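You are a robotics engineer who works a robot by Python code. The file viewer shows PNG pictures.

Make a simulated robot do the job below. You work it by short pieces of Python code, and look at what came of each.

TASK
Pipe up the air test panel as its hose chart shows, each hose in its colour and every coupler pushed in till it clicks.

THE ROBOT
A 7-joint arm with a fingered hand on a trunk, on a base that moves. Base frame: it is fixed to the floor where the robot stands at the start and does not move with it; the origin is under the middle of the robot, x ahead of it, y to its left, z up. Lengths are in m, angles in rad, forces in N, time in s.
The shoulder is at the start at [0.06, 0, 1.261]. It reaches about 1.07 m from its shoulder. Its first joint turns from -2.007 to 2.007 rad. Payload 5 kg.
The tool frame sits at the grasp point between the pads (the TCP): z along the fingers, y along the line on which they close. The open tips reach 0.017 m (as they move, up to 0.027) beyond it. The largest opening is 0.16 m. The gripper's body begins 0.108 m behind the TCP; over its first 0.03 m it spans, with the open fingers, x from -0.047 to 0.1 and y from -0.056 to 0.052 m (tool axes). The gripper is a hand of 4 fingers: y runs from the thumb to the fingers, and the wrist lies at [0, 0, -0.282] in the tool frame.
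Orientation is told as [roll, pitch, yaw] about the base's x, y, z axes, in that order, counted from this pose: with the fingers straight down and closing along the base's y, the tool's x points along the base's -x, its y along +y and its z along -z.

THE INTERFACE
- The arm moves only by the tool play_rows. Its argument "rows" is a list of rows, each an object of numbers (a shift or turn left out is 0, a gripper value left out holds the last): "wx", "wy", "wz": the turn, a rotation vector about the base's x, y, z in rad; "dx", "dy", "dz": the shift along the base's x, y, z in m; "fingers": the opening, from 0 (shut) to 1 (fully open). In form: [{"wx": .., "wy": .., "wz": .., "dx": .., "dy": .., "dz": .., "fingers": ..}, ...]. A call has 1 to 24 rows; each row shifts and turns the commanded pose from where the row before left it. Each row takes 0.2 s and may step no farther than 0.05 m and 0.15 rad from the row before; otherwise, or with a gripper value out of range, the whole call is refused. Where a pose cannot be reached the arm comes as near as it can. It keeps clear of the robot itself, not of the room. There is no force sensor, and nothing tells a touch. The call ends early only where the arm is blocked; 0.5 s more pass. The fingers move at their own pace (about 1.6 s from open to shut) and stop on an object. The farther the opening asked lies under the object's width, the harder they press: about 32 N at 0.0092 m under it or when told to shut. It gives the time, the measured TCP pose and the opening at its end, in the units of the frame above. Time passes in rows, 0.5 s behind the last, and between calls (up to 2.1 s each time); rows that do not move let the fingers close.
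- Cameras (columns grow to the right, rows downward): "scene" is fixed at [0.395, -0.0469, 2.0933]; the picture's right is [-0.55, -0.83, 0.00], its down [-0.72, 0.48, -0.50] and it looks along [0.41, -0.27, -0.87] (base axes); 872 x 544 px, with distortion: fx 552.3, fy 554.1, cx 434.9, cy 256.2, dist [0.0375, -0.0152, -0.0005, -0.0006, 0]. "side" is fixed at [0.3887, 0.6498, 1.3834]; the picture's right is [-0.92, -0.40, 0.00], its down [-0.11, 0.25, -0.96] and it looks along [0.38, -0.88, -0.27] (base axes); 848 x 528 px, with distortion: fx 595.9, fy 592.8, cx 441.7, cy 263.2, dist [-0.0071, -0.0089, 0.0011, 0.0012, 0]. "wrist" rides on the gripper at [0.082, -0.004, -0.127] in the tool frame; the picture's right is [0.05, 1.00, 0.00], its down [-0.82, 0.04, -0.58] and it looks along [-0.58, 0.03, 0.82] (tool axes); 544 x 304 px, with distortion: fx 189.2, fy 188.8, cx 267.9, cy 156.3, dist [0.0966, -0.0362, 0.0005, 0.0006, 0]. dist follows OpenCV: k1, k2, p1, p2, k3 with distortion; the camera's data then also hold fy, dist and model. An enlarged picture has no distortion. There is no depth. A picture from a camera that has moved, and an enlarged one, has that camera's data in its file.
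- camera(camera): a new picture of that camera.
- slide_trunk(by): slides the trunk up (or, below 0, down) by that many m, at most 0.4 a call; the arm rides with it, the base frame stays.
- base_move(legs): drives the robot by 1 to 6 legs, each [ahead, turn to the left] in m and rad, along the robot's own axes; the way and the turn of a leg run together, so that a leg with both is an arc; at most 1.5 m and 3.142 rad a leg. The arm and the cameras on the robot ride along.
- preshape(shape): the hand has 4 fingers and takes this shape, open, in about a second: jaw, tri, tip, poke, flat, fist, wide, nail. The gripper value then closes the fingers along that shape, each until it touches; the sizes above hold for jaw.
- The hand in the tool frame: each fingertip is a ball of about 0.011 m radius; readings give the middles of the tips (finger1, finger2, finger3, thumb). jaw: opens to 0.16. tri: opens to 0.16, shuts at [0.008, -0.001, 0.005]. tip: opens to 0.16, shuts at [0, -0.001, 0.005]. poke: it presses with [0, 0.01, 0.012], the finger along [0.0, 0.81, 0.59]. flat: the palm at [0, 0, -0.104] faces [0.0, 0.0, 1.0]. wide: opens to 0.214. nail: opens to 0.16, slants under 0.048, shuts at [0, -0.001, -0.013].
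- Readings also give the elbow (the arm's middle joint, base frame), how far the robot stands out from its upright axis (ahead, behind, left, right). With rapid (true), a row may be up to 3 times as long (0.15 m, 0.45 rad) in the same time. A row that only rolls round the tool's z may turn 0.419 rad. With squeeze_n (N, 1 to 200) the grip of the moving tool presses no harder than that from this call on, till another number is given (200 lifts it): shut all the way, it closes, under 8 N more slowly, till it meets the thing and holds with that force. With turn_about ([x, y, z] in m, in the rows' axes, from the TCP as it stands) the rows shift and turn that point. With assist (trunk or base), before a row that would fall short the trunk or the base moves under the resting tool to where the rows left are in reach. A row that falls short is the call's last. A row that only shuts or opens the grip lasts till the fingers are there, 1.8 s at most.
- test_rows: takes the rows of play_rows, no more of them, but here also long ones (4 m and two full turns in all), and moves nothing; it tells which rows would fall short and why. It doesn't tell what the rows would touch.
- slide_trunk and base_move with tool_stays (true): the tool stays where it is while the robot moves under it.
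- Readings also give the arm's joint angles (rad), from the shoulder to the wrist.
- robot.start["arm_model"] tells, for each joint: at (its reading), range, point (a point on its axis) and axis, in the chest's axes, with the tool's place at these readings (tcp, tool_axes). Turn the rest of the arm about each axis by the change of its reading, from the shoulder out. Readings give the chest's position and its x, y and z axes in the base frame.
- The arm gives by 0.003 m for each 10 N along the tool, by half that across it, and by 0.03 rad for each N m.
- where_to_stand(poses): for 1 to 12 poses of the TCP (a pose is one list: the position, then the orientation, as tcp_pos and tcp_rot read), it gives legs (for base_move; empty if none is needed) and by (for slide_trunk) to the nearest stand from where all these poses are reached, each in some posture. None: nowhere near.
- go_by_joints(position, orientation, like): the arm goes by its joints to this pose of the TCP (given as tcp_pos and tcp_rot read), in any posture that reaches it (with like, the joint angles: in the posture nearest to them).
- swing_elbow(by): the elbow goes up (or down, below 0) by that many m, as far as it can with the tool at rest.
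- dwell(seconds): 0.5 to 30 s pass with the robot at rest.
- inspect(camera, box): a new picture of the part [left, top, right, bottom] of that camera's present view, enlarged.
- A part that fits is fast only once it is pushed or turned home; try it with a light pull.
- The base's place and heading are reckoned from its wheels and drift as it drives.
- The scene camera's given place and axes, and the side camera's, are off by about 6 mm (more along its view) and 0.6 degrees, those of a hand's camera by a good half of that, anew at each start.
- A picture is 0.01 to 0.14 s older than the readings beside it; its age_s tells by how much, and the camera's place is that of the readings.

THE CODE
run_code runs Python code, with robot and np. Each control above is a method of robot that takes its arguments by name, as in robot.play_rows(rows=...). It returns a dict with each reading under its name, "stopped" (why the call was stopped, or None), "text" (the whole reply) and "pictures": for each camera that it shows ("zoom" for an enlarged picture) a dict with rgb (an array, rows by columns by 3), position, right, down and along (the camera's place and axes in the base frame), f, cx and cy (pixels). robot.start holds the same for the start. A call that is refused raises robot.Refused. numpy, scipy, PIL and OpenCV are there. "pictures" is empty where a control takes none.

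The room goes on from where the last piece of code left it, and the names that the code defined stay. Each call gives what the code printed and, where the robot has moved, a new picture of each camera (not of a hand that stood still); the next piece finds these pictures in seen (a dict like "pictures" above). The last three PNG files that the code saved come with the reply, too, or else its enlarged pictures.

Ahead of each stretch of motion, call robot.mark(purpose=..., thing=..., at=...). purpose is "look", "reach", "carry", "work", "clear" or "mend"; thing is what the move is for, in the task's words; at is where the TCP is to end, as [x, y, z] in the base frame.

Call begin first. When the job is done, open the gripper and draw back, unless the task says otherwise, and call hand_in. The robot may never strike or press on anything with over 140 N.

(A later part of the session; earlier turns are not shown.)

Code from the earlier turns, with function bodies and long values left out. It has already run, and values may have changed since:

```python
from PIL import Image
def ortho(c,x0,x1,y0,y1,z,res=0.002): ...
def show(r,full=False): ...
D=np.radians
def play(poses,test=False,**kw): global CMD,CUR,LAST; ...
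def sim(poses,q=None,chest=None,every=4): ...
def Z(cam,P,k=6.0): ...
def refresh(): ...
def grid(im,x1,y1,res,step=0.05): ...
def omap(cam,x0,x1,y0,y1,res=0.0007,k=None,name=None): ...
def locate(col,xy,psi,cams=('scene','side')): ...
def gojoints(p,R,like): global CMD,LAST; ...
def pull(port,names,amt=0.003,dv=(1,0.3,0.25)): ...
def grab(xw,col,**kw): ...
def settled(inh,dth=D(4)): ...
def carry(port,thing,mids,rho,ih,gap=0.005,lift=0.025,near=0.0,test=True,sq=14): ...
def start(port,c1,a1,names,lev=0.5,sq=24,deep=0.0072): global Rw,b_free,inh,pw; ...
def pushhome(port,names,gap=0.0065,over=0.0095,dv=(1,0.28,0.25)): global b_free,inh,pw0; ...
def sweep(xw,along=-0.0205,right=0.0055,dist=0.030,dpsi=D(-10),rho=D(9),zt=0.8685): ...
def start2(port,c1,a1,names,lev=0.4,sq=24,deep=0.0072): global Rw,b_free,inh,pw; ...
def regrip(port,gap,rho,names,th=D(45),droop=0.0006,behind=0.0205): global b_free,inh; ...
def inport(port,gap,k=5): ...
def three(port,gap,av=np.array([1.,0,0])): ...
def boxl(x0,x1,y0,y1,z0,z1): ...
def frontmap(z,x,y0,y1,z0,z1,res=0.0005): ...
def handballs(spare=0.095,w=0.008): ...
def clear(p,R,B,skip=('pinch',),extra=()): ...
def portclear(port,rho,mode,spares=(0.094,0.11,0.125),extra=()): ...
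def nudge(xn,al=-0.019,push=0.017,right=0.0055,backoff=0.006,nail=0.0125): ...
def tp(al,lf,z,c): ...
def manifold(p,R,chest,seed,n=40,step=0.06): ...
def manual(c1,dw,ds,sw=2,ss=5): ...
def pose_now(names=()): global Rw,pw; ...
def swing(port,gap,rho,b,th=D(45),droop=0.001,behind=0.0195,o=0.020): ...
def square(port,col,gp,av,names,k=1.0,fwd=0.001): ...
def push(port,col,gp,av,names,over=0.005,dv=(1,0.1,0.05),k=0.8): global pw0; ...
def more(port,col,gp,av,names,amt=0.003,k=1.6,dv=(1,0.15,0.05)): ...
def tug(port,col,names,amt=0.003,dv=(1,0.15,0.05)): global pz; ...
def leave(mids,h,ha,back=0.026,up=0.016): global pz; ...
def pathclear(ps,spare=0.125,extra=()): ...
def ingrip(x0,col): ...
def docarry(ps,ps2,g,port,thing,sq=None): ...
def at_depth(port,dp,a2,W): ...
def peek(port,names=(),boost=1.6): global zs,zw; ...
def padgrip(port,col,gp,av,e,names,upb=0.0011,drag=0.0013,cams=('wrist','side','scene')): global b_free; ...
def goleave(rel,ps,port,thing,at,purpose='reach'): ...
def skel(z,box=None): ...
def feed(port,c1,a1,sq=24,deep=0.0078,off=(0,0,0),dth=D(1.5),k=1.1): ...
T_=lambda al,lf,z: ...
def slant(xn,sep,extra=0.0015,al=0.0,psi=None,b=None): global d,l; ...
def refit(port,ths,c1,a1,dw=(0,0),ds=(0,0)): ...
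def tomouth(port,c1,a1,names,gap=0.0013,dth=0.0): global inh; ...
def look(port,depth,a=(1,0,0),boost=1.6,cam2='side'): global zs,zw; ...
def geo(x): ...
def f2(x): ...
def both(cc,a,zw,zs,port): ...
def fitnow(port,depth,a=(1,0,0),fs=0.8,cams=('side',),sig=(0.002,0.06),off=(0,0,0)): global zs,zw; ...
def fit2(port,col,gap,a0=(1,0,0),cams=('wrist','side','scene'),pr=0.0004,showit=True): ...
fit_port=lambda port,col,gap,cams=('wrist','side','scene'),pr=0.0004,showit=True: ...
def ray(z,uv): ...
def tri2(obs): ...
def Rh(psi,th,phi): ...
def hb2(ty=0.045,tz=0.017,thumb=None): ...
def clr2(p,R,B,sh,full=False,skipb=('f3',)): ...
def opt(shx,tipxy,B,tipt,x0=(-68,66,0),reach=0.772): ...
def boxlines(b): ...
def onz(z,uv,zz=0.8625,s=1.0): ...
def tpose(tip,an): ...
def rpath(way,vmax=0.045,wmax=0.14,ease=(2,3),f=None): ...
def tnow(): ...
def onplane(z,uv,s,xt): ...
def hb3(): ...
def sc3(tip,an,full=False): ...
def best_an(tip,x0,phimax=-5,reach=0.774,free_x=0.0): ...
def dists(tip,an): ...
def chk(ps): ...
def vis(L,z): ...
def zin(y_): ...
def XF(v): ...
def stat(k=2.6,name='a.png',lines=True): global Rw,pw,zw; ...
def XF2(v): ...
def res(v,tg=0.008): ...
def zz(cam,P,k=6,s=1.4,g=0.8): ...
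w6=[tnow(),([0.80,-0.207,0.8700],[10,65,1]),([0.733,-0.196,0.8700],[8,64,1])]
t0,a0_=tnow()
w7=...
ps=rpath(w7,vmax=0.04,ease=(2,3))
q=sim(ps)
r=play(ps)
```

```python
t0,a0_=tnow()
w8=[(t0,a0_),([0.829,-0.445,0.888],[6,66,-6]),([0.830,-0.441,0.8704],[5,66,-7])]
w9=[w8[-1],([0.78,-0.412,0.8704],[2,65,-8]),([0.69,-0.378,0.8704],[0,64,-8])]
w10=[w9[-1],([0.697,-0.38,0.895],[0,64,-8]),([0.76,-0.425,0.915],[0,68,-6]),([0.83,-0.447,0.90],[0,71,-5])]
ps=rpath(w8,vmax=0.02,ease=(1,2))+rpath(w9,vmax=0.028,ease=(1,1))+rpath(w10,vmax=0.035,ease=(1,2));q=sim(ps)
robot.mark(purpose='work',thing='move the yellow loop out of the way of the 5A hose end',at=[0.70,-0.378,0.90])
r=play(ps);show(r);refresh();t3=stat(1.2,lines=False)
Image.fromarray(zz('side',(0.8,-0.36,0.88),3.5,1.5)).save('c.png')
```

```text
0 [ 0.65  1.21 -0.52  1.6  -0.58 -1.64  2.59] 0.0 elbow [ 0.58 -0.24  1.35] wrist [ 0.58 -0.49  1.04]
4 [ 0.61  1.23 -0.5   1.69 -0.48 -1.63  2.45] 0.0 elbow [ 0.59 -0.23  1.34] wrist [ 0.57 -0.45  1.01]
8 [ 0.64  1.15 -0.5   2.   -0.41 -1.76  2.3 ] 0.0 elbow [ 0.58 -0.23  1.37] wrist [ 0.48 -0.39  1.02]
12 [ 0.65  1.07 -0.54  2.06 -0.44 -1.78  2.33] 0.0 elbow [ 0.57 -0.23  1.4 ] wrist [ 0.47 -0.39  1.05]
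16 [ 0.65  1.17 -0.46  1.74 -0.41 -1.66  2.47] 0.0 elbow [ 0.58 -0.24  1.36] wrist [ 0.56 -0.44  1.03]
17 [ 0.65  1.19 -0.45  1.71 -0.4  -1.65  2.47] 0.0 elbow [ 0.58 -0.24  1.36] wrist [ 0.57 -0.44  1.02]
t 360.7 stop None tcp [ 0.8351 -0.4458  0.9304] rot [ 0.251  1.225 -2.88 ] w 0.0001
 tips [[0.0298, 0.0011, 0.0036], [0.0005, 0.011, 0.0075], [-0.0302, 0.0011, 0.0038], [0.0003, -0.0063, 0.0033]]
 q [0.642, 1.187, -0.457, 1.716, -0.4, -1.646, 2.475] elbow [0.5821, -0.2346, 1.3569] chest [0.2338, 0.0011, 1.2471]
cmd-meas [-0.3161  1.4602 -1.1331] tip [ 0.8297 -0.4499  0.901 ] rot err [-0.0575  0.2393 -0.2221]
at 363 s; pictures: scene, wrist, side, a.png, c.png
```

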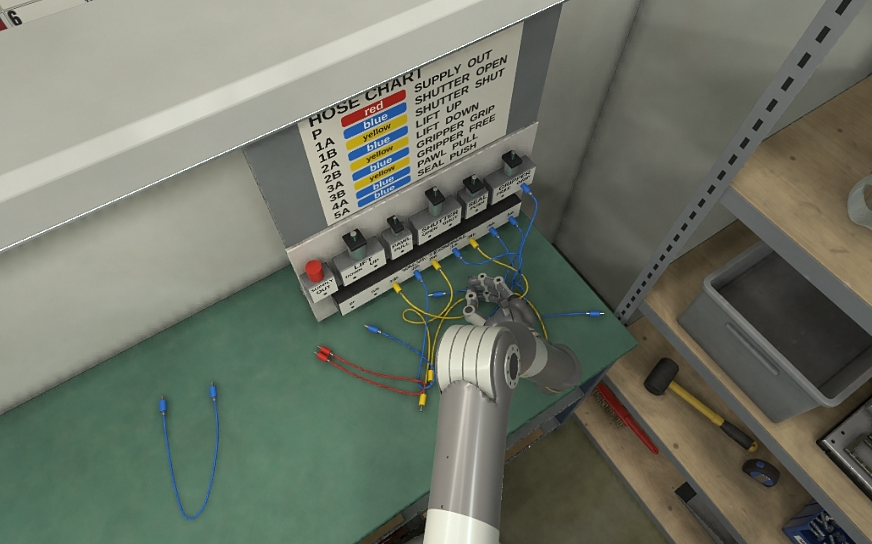

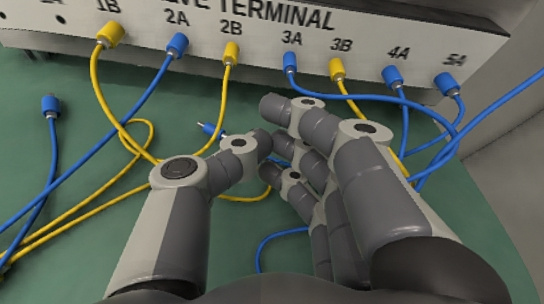

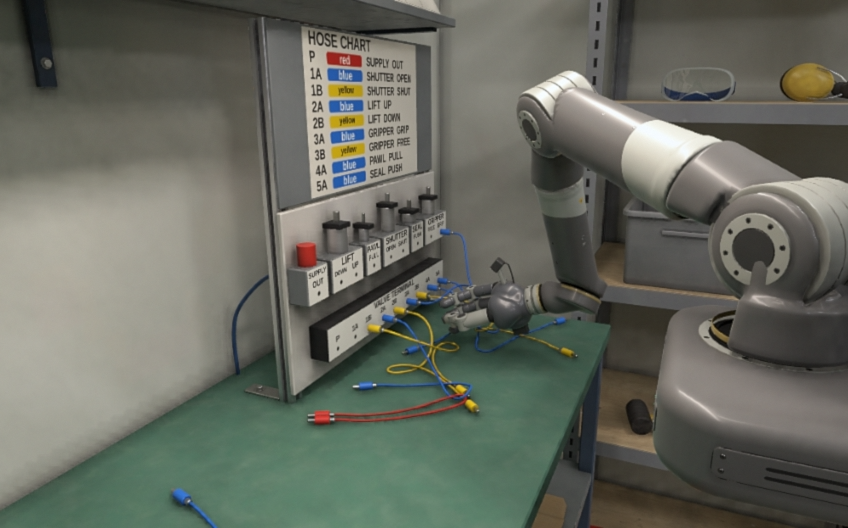

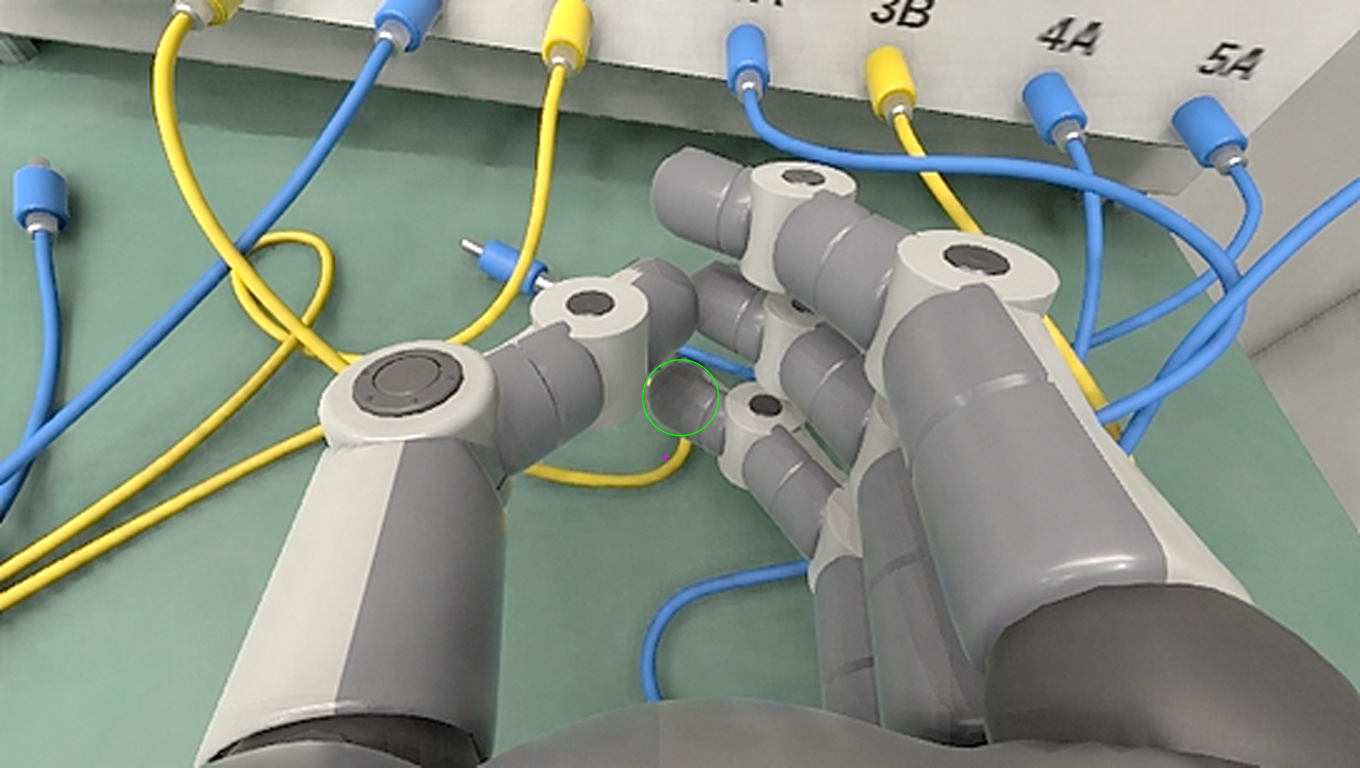

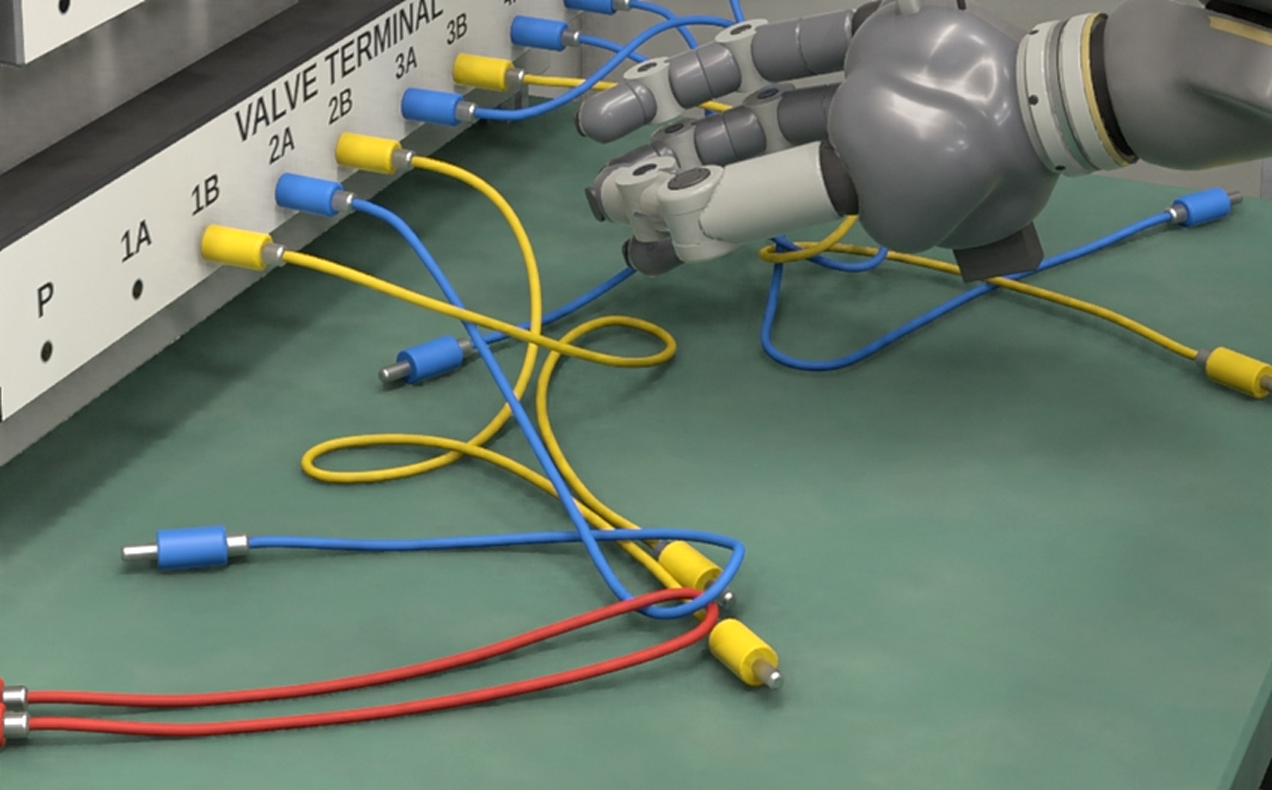

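```python
z=Z('wrist',np.array([0.81,-0.31,0.865]),2.2);z['rgb']=np.clip((z['rgb'].astype(float)/255)**0.8*255*1.1,0,255).astype(np.uint8)
im=grid(ortho(z,0.68,0.93,-0.42,-0.17,0.8628,0.0003),0.93,-0.17,0.0003);Image.fromarray(im).save('a.png')
omap('scene',0.66,0.96,-0.45,-0.15,0.00035,name='b.png');
```

```text
at 366 s; pictures: a.png, b.png
```

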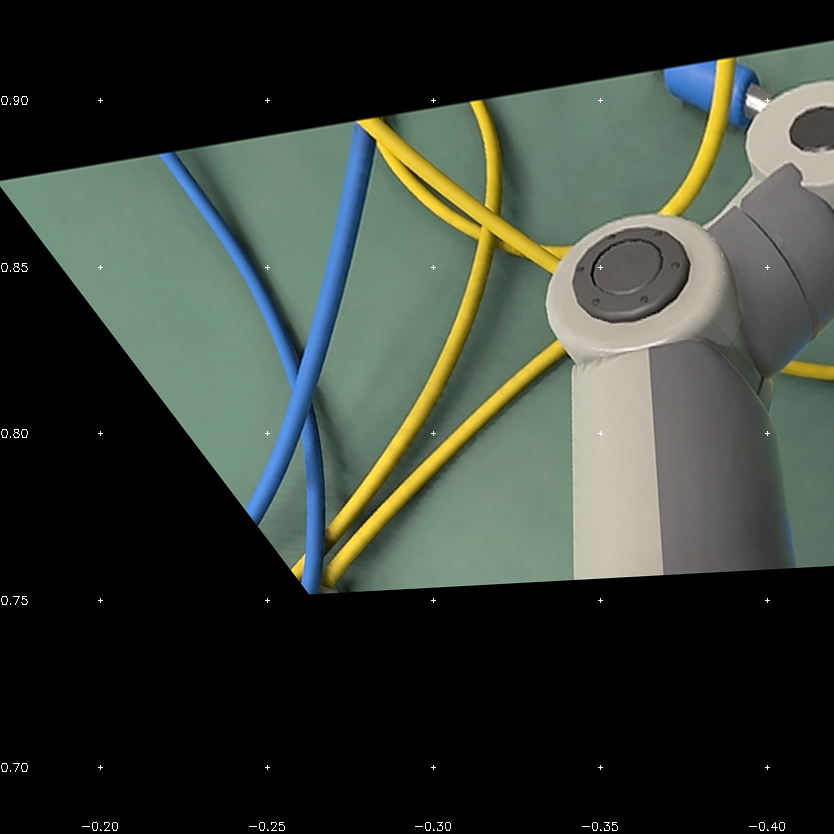

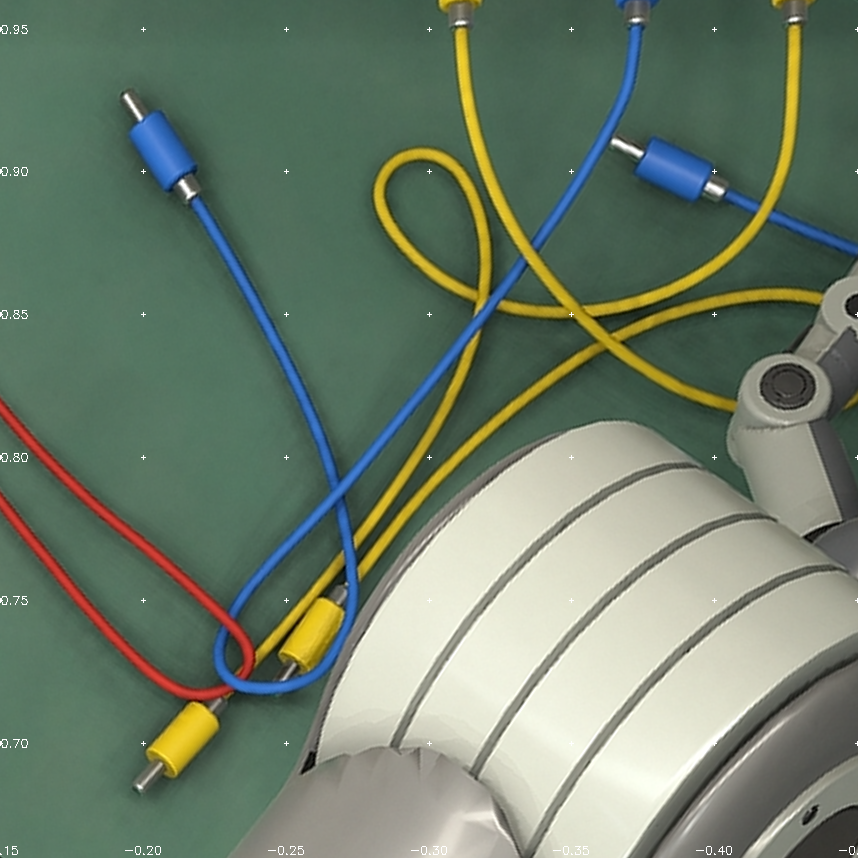

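```python
t0,a0_=tnow()
w8=[(t0,a0_),([0.80,-0.39,0.915],[8,68,-6]),([0.812,-0.335,0.905],[14,66,-8]),([0.825,-0.3215,0.882],[15,65,-8]),([0.826,-0.3205,0.8702],[15,65,-8])]
w9=[w8[-1],([0.77,-0.345,0.8702],[15,65,-8]),([0.70,-0.352,0.8702],[15,64,-8])]
psa=rpath(w8,vmax=0.028,ease=(1,3));psb=rpath(w9,vmax=0.025,ease=(1,1));q=sim(psa+psb)
robot.mark(purpose='work',thing='draw the free end of the 1B hose into the open',at=[0.61,-0.33,0.90])
r=play(psa+psb);show(r);refresh();t3=stat(1.2,lines=False)
Image.fromarray(zz('side',(0.78,-0.33,0.88),3.5,1.5)).save('c.png')
```

```text
0 [ 0.64  1.17 -0.46  1.74 -0.42 -1.67  2.47] 0.0 elbow [ 0.58 -0.24  1.36] wrist [ 0.56 -0.44  1.03]
4 [ 0.54  1.11 -0.51  1.89 -0.53 -1.75  2.39] 0.0 elbow [ 0.59 -0.2   1.39] wrist [ 0.56 -0.4   1.05]
8 [ 0.49  1.18 -0.49  1.85 -0.5  -1.71  2.35] 0.0 elbow [ 0.61 -0.19  1.36] wrist [ 0.59 -0.38  1.02]
12 [ 0.6   1.19 -0.52  1.9  -0.55 -1.83  2.33] 0.0 elbow [ 0.59 -0.23  1.36] wrist [ 0.52 -0.41  1.02]
15 [ 0.66  1.18 -0.56  1.96 -0.58 -1.91  2.3 ] 0.0 elbow [ 0.57 -0.24  1.36] wrist [ 0.46 -0.41  1.02]
t 369.7 stop None tcp [ 0.7085 -0.3448  0.8999] rot [ 0.293  1.105 -2.559] w 0.0001
 tips [[0.0296, -0.0032, 0.0039], [0.0, 0.0097, 0.0092], [-0.03, -0.0013, 0.0048], [0.0003, -0.0063, 0.0033]]
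 q [0.672, 1.178, -0.545, 1.967, -0.579, -1.908, 2.288] elbow [0.5723, -0.2469, 1.3627] chest [0.2331, 0.0011, 1.2476]
cmd-meas [-1.1742 -0.5302 -1.3495] tip [ 0.7016 -0.3504  0.8709] rot err [-0.0652 -0.5677 -0.2924]
at 372 s; pictures: scene, wrist, side, a.png, c.png
```

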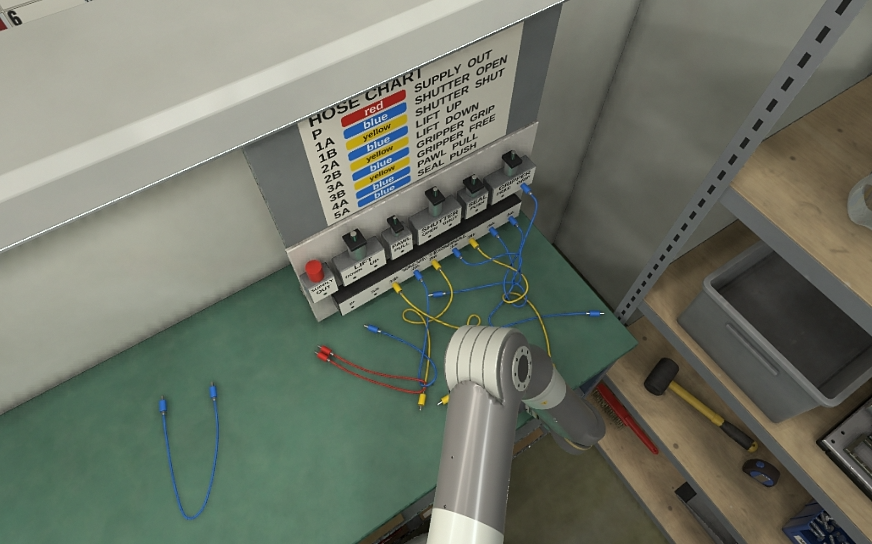

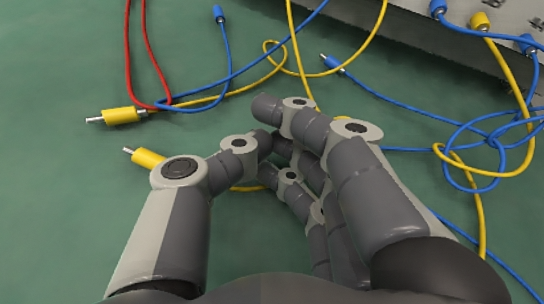

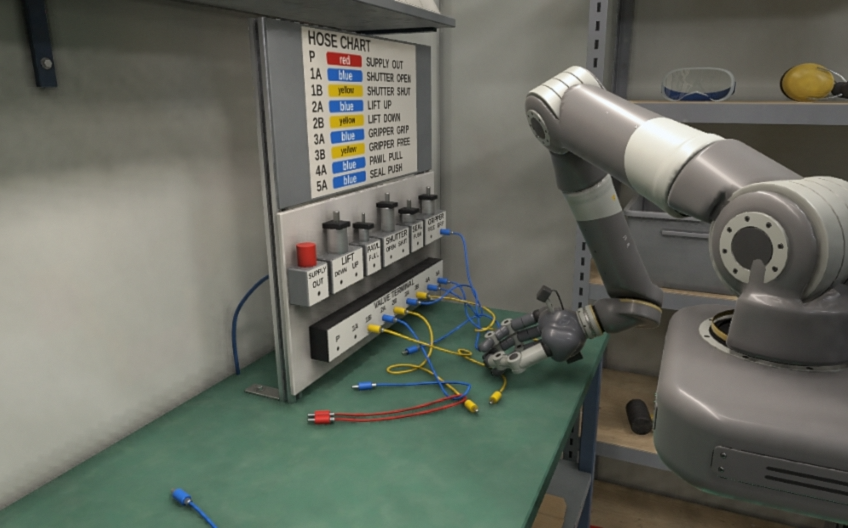

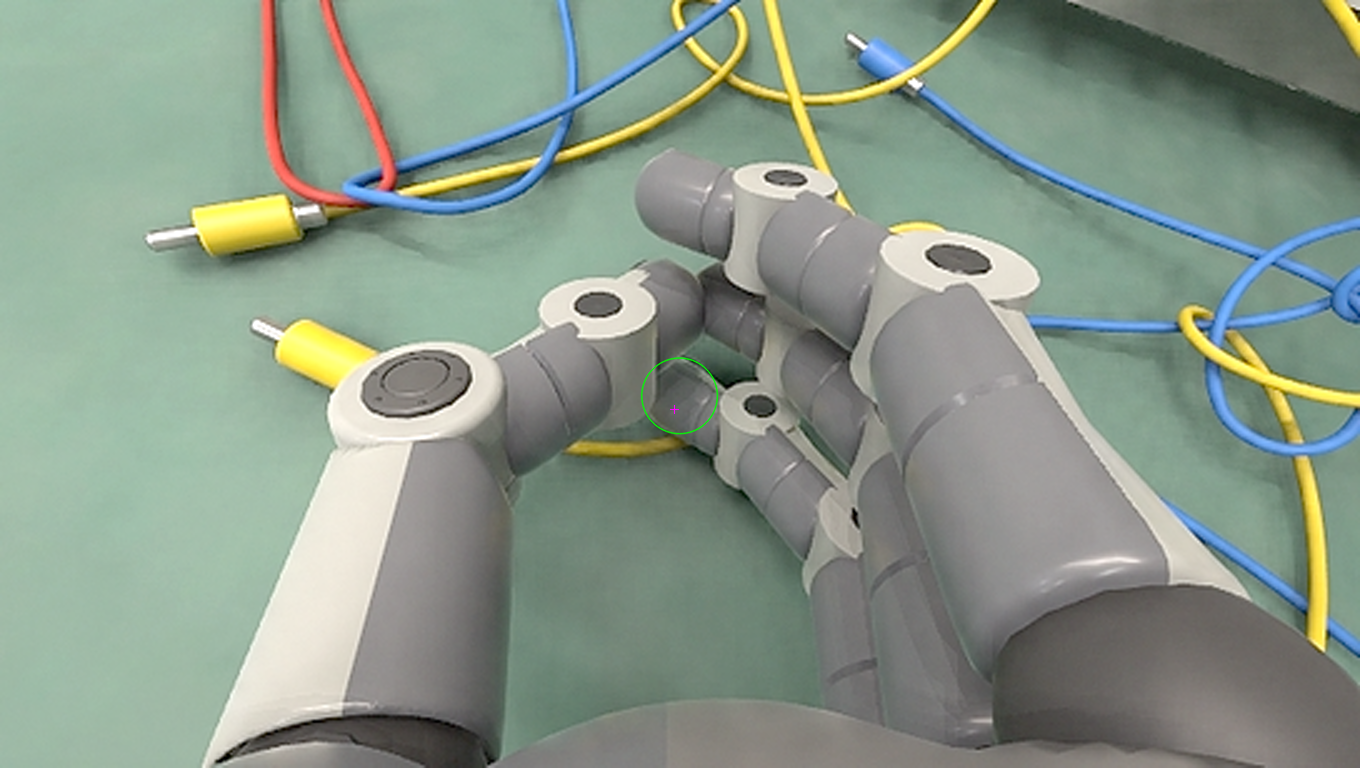

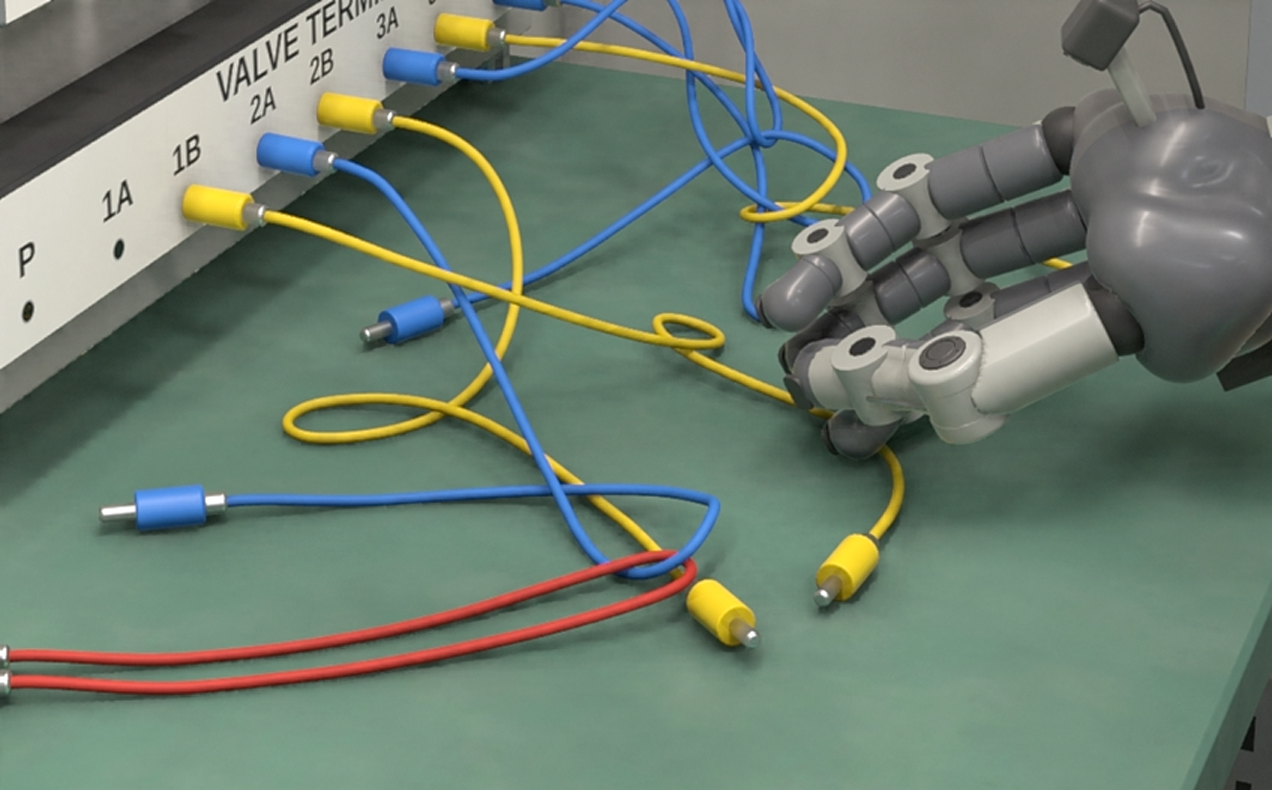

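```python
t0,a0_=tnow()
ps=rpath([(t0,a0_),([0.704,-0.347,0.882],[15,64,-8]),([0.72,-0.325,0.905],[18,64,-8])],vmax=0.014,ease=(1,1))
r=play(ps);show(r);refresh();t3=stat(1.2,lines=False)
Image.fromarray(zz('side',(0.78,-0.33,0.88),3.5,1.5)).save('c.png')
z=Z('wrist',np.array([0.73,-0.30,0.865]),1.4);z['rgb']=np.clip((z['rgb'].astype(float)/255)**0.8*255*1.1,0,255).astype(np.uint8)
im=grid(ortho(z,0.6,0.93,-0.5,-0.15,0.864,0.0004),0.93,-0.15,0.0004);Image.fromarray(im).save('b.png')
```

```text
t 375.4 stop None tcp [ 0.7279 -0.3196  0.9319] rot [ 0.282  1.098 -2.518] w 0.0001
 tips [[0.03, 0.0044, 0.0043], [-0.0004, 0.0098, 0.0081], [-0.0303, 0.0044, 0.005], [0.0001, -0.0087, 0.0031]]
 q [0.586, 1.094, -0.576, 2.023, -0.616, -1.894, 2.314] elbow [0.5828, -0.2187, 1.3956] chest [0.2332, 0.0009, 1.2474]
cmd-meas [-0.7006  1.6257  1.5116] tip [ 0.7229 -0.3309  0.9033] rot err [-0.0721 -0.0645 -0.2317]
at 379 s; pictures: scene, wrist, side, a.png, c.png, b.png
```

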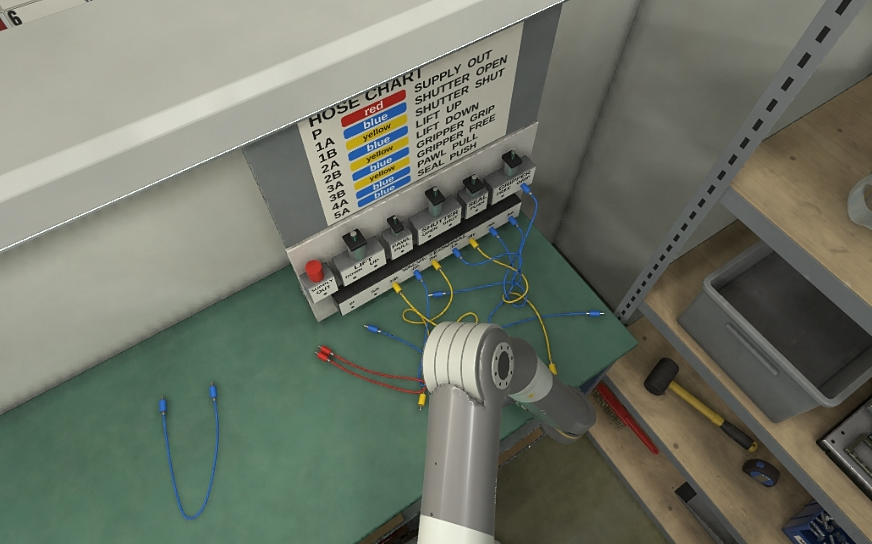

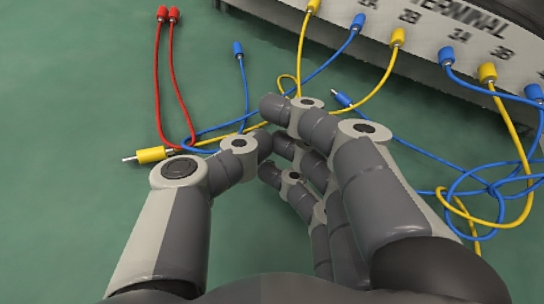

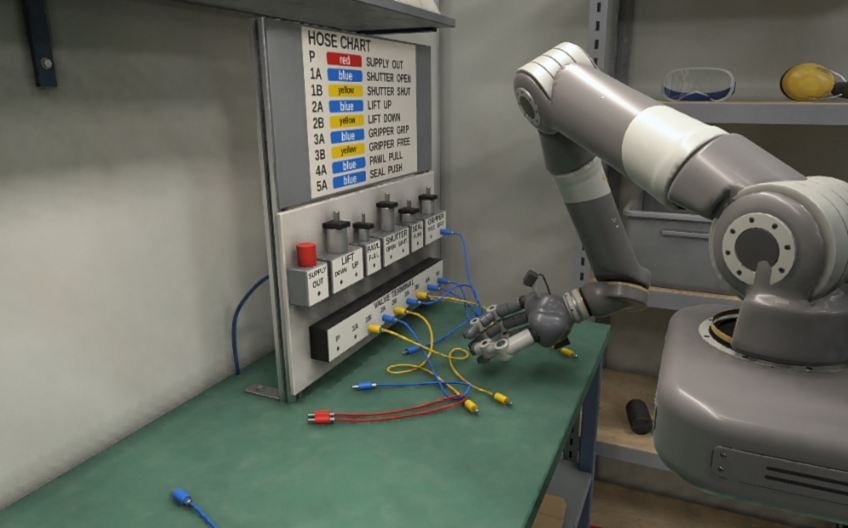

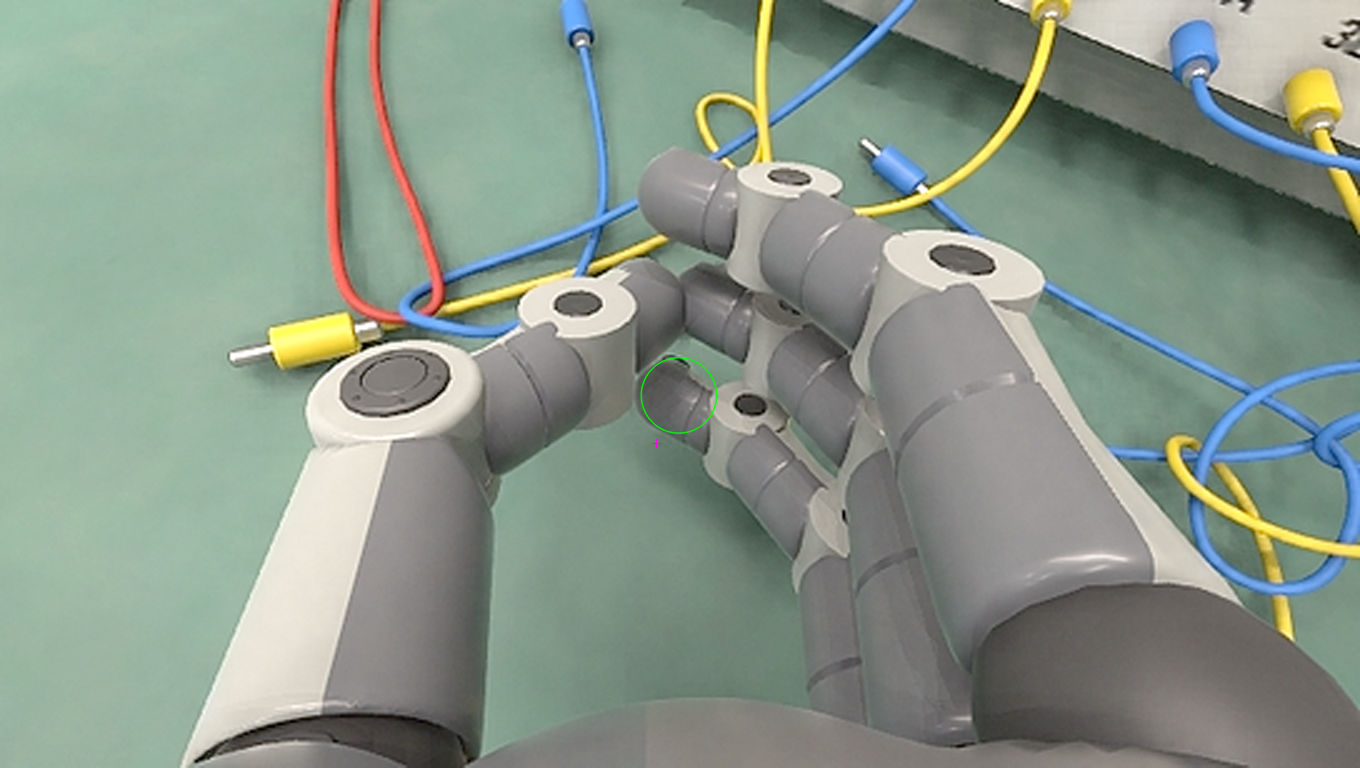

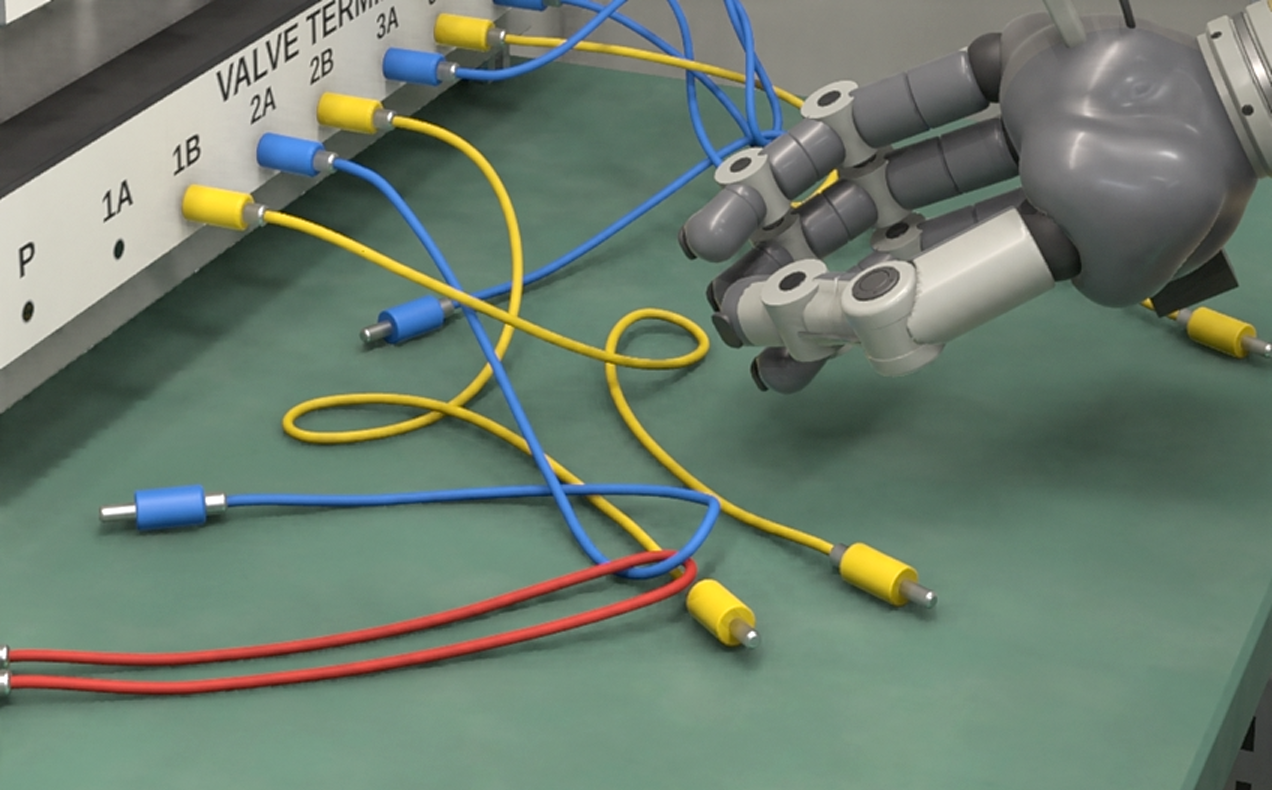

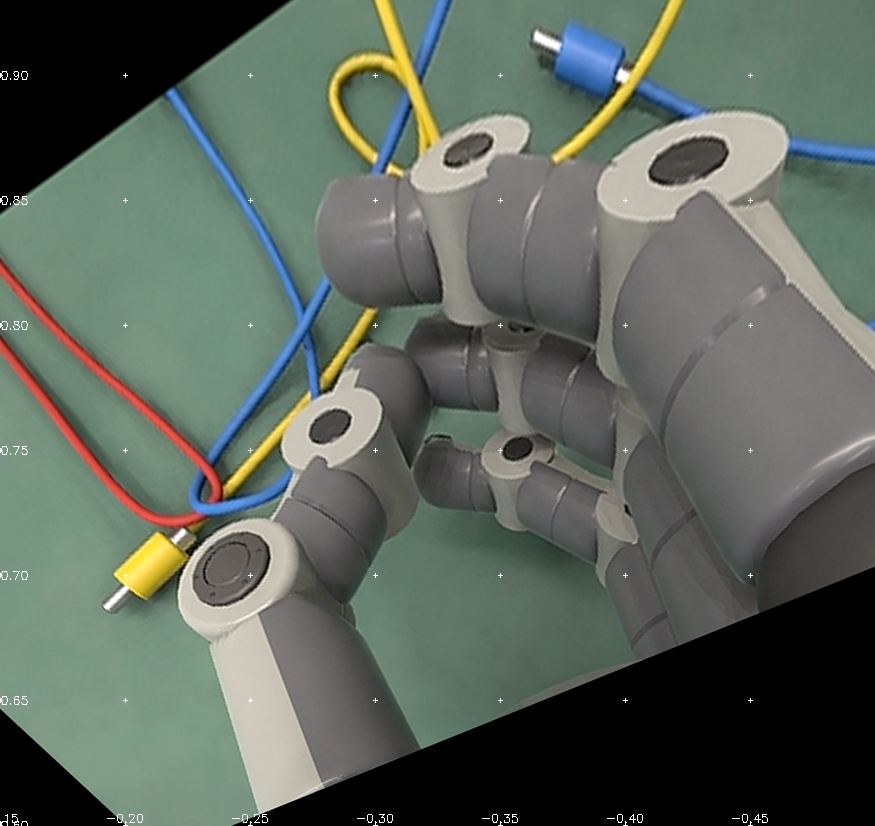

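```python
zsd=Z('side',np.array([0.78,-0.33,0.88]),3.5)
for n,uv,z_ in(('sleeve',(878,574),0.8674),('nose',(935,600),0.8674),('strand',(780,530),0.8645),('strand',(720,503),0.8625),('strand',(650,443),0.8625),('loop L',(610,370),0.8625),('loop far',(655,314),0.8625),('loop R',(706,345),0.865),('cross',(610,357),0.88),('2B land',(440,405),0.863),('BlueC',(415,318),0.8674),('BlueR loop',(748,300),0.8625)):
    print(n,onz(zsd,uv,z_,1.5).round(4))
x=locate('Y',onz(zsd,(878,574),0.8674,1.5),D(160),cams=('side',))
```

```text
sleeve [ 0.6624 -0.258   0.8674]
nose [ 0.6395 -0.2487  0.8674]
strand [ 0.7052 -0.2796  0.8645]
strand [ 0.7329 -0.2938  0.8625]
strand [ 0.7737 -0.3281  0.8625]
loop L [ 0.8119 -0.3809  0.8625]
loop far [ 0.8156 -0.4375  0.8625]
loop R [ 0.7837 -0.4124  0.865 ]
cross [ 0.8019 -0.357   0.88  ]
2B land [ 0.8592 -0.3255  0.863 ]
BlueC [ 0.8991 -0.3855  0.8674]
BlueR loop [ 0.7855 -0.4657  0.8625]
coupler [ 0.6624 -0.2584  0.8674] 154.66288774381368 0.00014652475554838355 [205]
at 381 s; pictures: a.png
```

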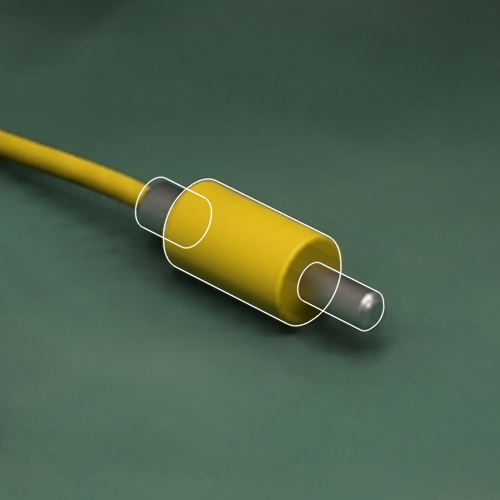

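```python
t0,a0_=tnow()
w8=[(t0,a0_),([0.708,-0.275,0.89],[17,64,-3]),([0.7045,-0.2695,0.8700],[16,64,0])]
w9=[w8[-1],([0.66,-0.252,0.8700],[17,63,0]),([0.622,-0.236,0.8700],[19,62,0])]
w10=[w9[-1],([0.625,-0.236,0.885],[19,62,0]),([0.66,-0.28,0.915],[14,63,-2]),([0.76,-0.41,0.92],[4,68,-5]),([0.825,-0.445,0.905],[0,72,-5])]
psa=rpath(w8,vmax=0.025,ease=(1,3));psb=rpath(w9,vmax=0.02,ease=(1,2));psc=rpath(w10,vmax=0.04,ease=(3,2));q=sim(psa+psb+psc)
robot.mark(purpose='work',thing='draw the free end of the 1B hose into the open',at=psb[-1][0].tolist())
r=play(psa+psb);show(r)
robot.mark(purpose='reach',thing='blue hose from 5A, whose free end lies under the 2B hose',at=[0.895,-0.445,0.90])
r=play(psc);show(r);refresh();t3=stat(1.2,lines=False)
Image.fromarray(zz('side',(0.78,-0.33,0.88),3.2,1.5)).save('c.png')
```

```text
0 [ 0.57  1.09 -0.57  2.06 -0.61 -1.89  2.31] 0.0 elbow [ 0.58 -0.21  1.4 ] wrist [ 0.48 -0.38  1.06]
4 [ 0.58  1.13 -0.49  2.14 -0.53 -1.88  2.3 ] 0.0 elbow [ 0.59 -0.22  1.38] wrist [ 0.47 -0.34  1.02]
8 [ 0.62  1.15 -0.54  2.26 -0.58 -1.98  2.21] 0.0 elbow [ 0.58 -0.23  1.38] wrist [ 0.41 -0.32  1.03]
12 [ 0.6   1.09 -0.59  2.31 -0.62 -1.99  2.22] 0.0 elbow [ 0.58 -0.22  1.4 ] wrist [ 0.4  -0.32  1.06]
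16 [ 0.63  1.05 -0.56  2.08 -0.54 -1.86  2.38] 0.0 elbow [ 0.57 -0.22  1.41] wrist [ 0.46 -0.39  1.07]
20 [ 0.65  1.17 -0.46  1.76 -0.4  -1.7   2.47] 0.0 elbow [ 0.58 -0.24  1.37] wrist [ 0.55 -0.44  1.03]
21 [ 0.65  1.19 -0.45  1.73 -0.38 -1.68  2.47] 0.0 elbow [ 0.58 -0.24  1.36] wrist [ 0.56 -0.44  1.02]
t 383.7 stop None tcp [ 0.6337 -0.2342  0.8998] rot [ 0.014  1.092 -2.804] w 0.0001
 tips [[0.0296, -0.004, 0.0037], [0.0003, 0.0105, 0.0093], [-0.0295, -0.0015, 0.0054], [-0.0006, -0.0064, 0.0029]]
 q [0.639, 1.155, -0.553, 2.285, -0.586, -2.009, 2.18] elbow [0.577, -0.2361, 1.3716] chest [0.2328, 0.0009, 1.248]
t 386.4 stop None tcp [ 0.8321 -0.4442  0.9354] rot [ 0.266  1.244 -2.866] w 0.0001
 tips [[0.0297, 0.0011, 0.0029], [0.0005, 0.0115, 0.0077], [-0.0298, 0.0018, 0.0039], [0.0, -0.0071, 0.0019]]
 q [0.656, 1.183, -0.443, 1.73, -0.384, -1.676, 2.466] elbow [0.5766, -0.24, 1.3627] chest [0.2333, 0.0009, 1.2481]
cmd-meas [-2.3963  1.458  -0.5162] tip [ 0.8271 -0.4486  0.9058] rot err [-0.0783  0.0619 -0.19  ]
at 386 s; pictures: scene, wrist, side, a.png, c.png
```

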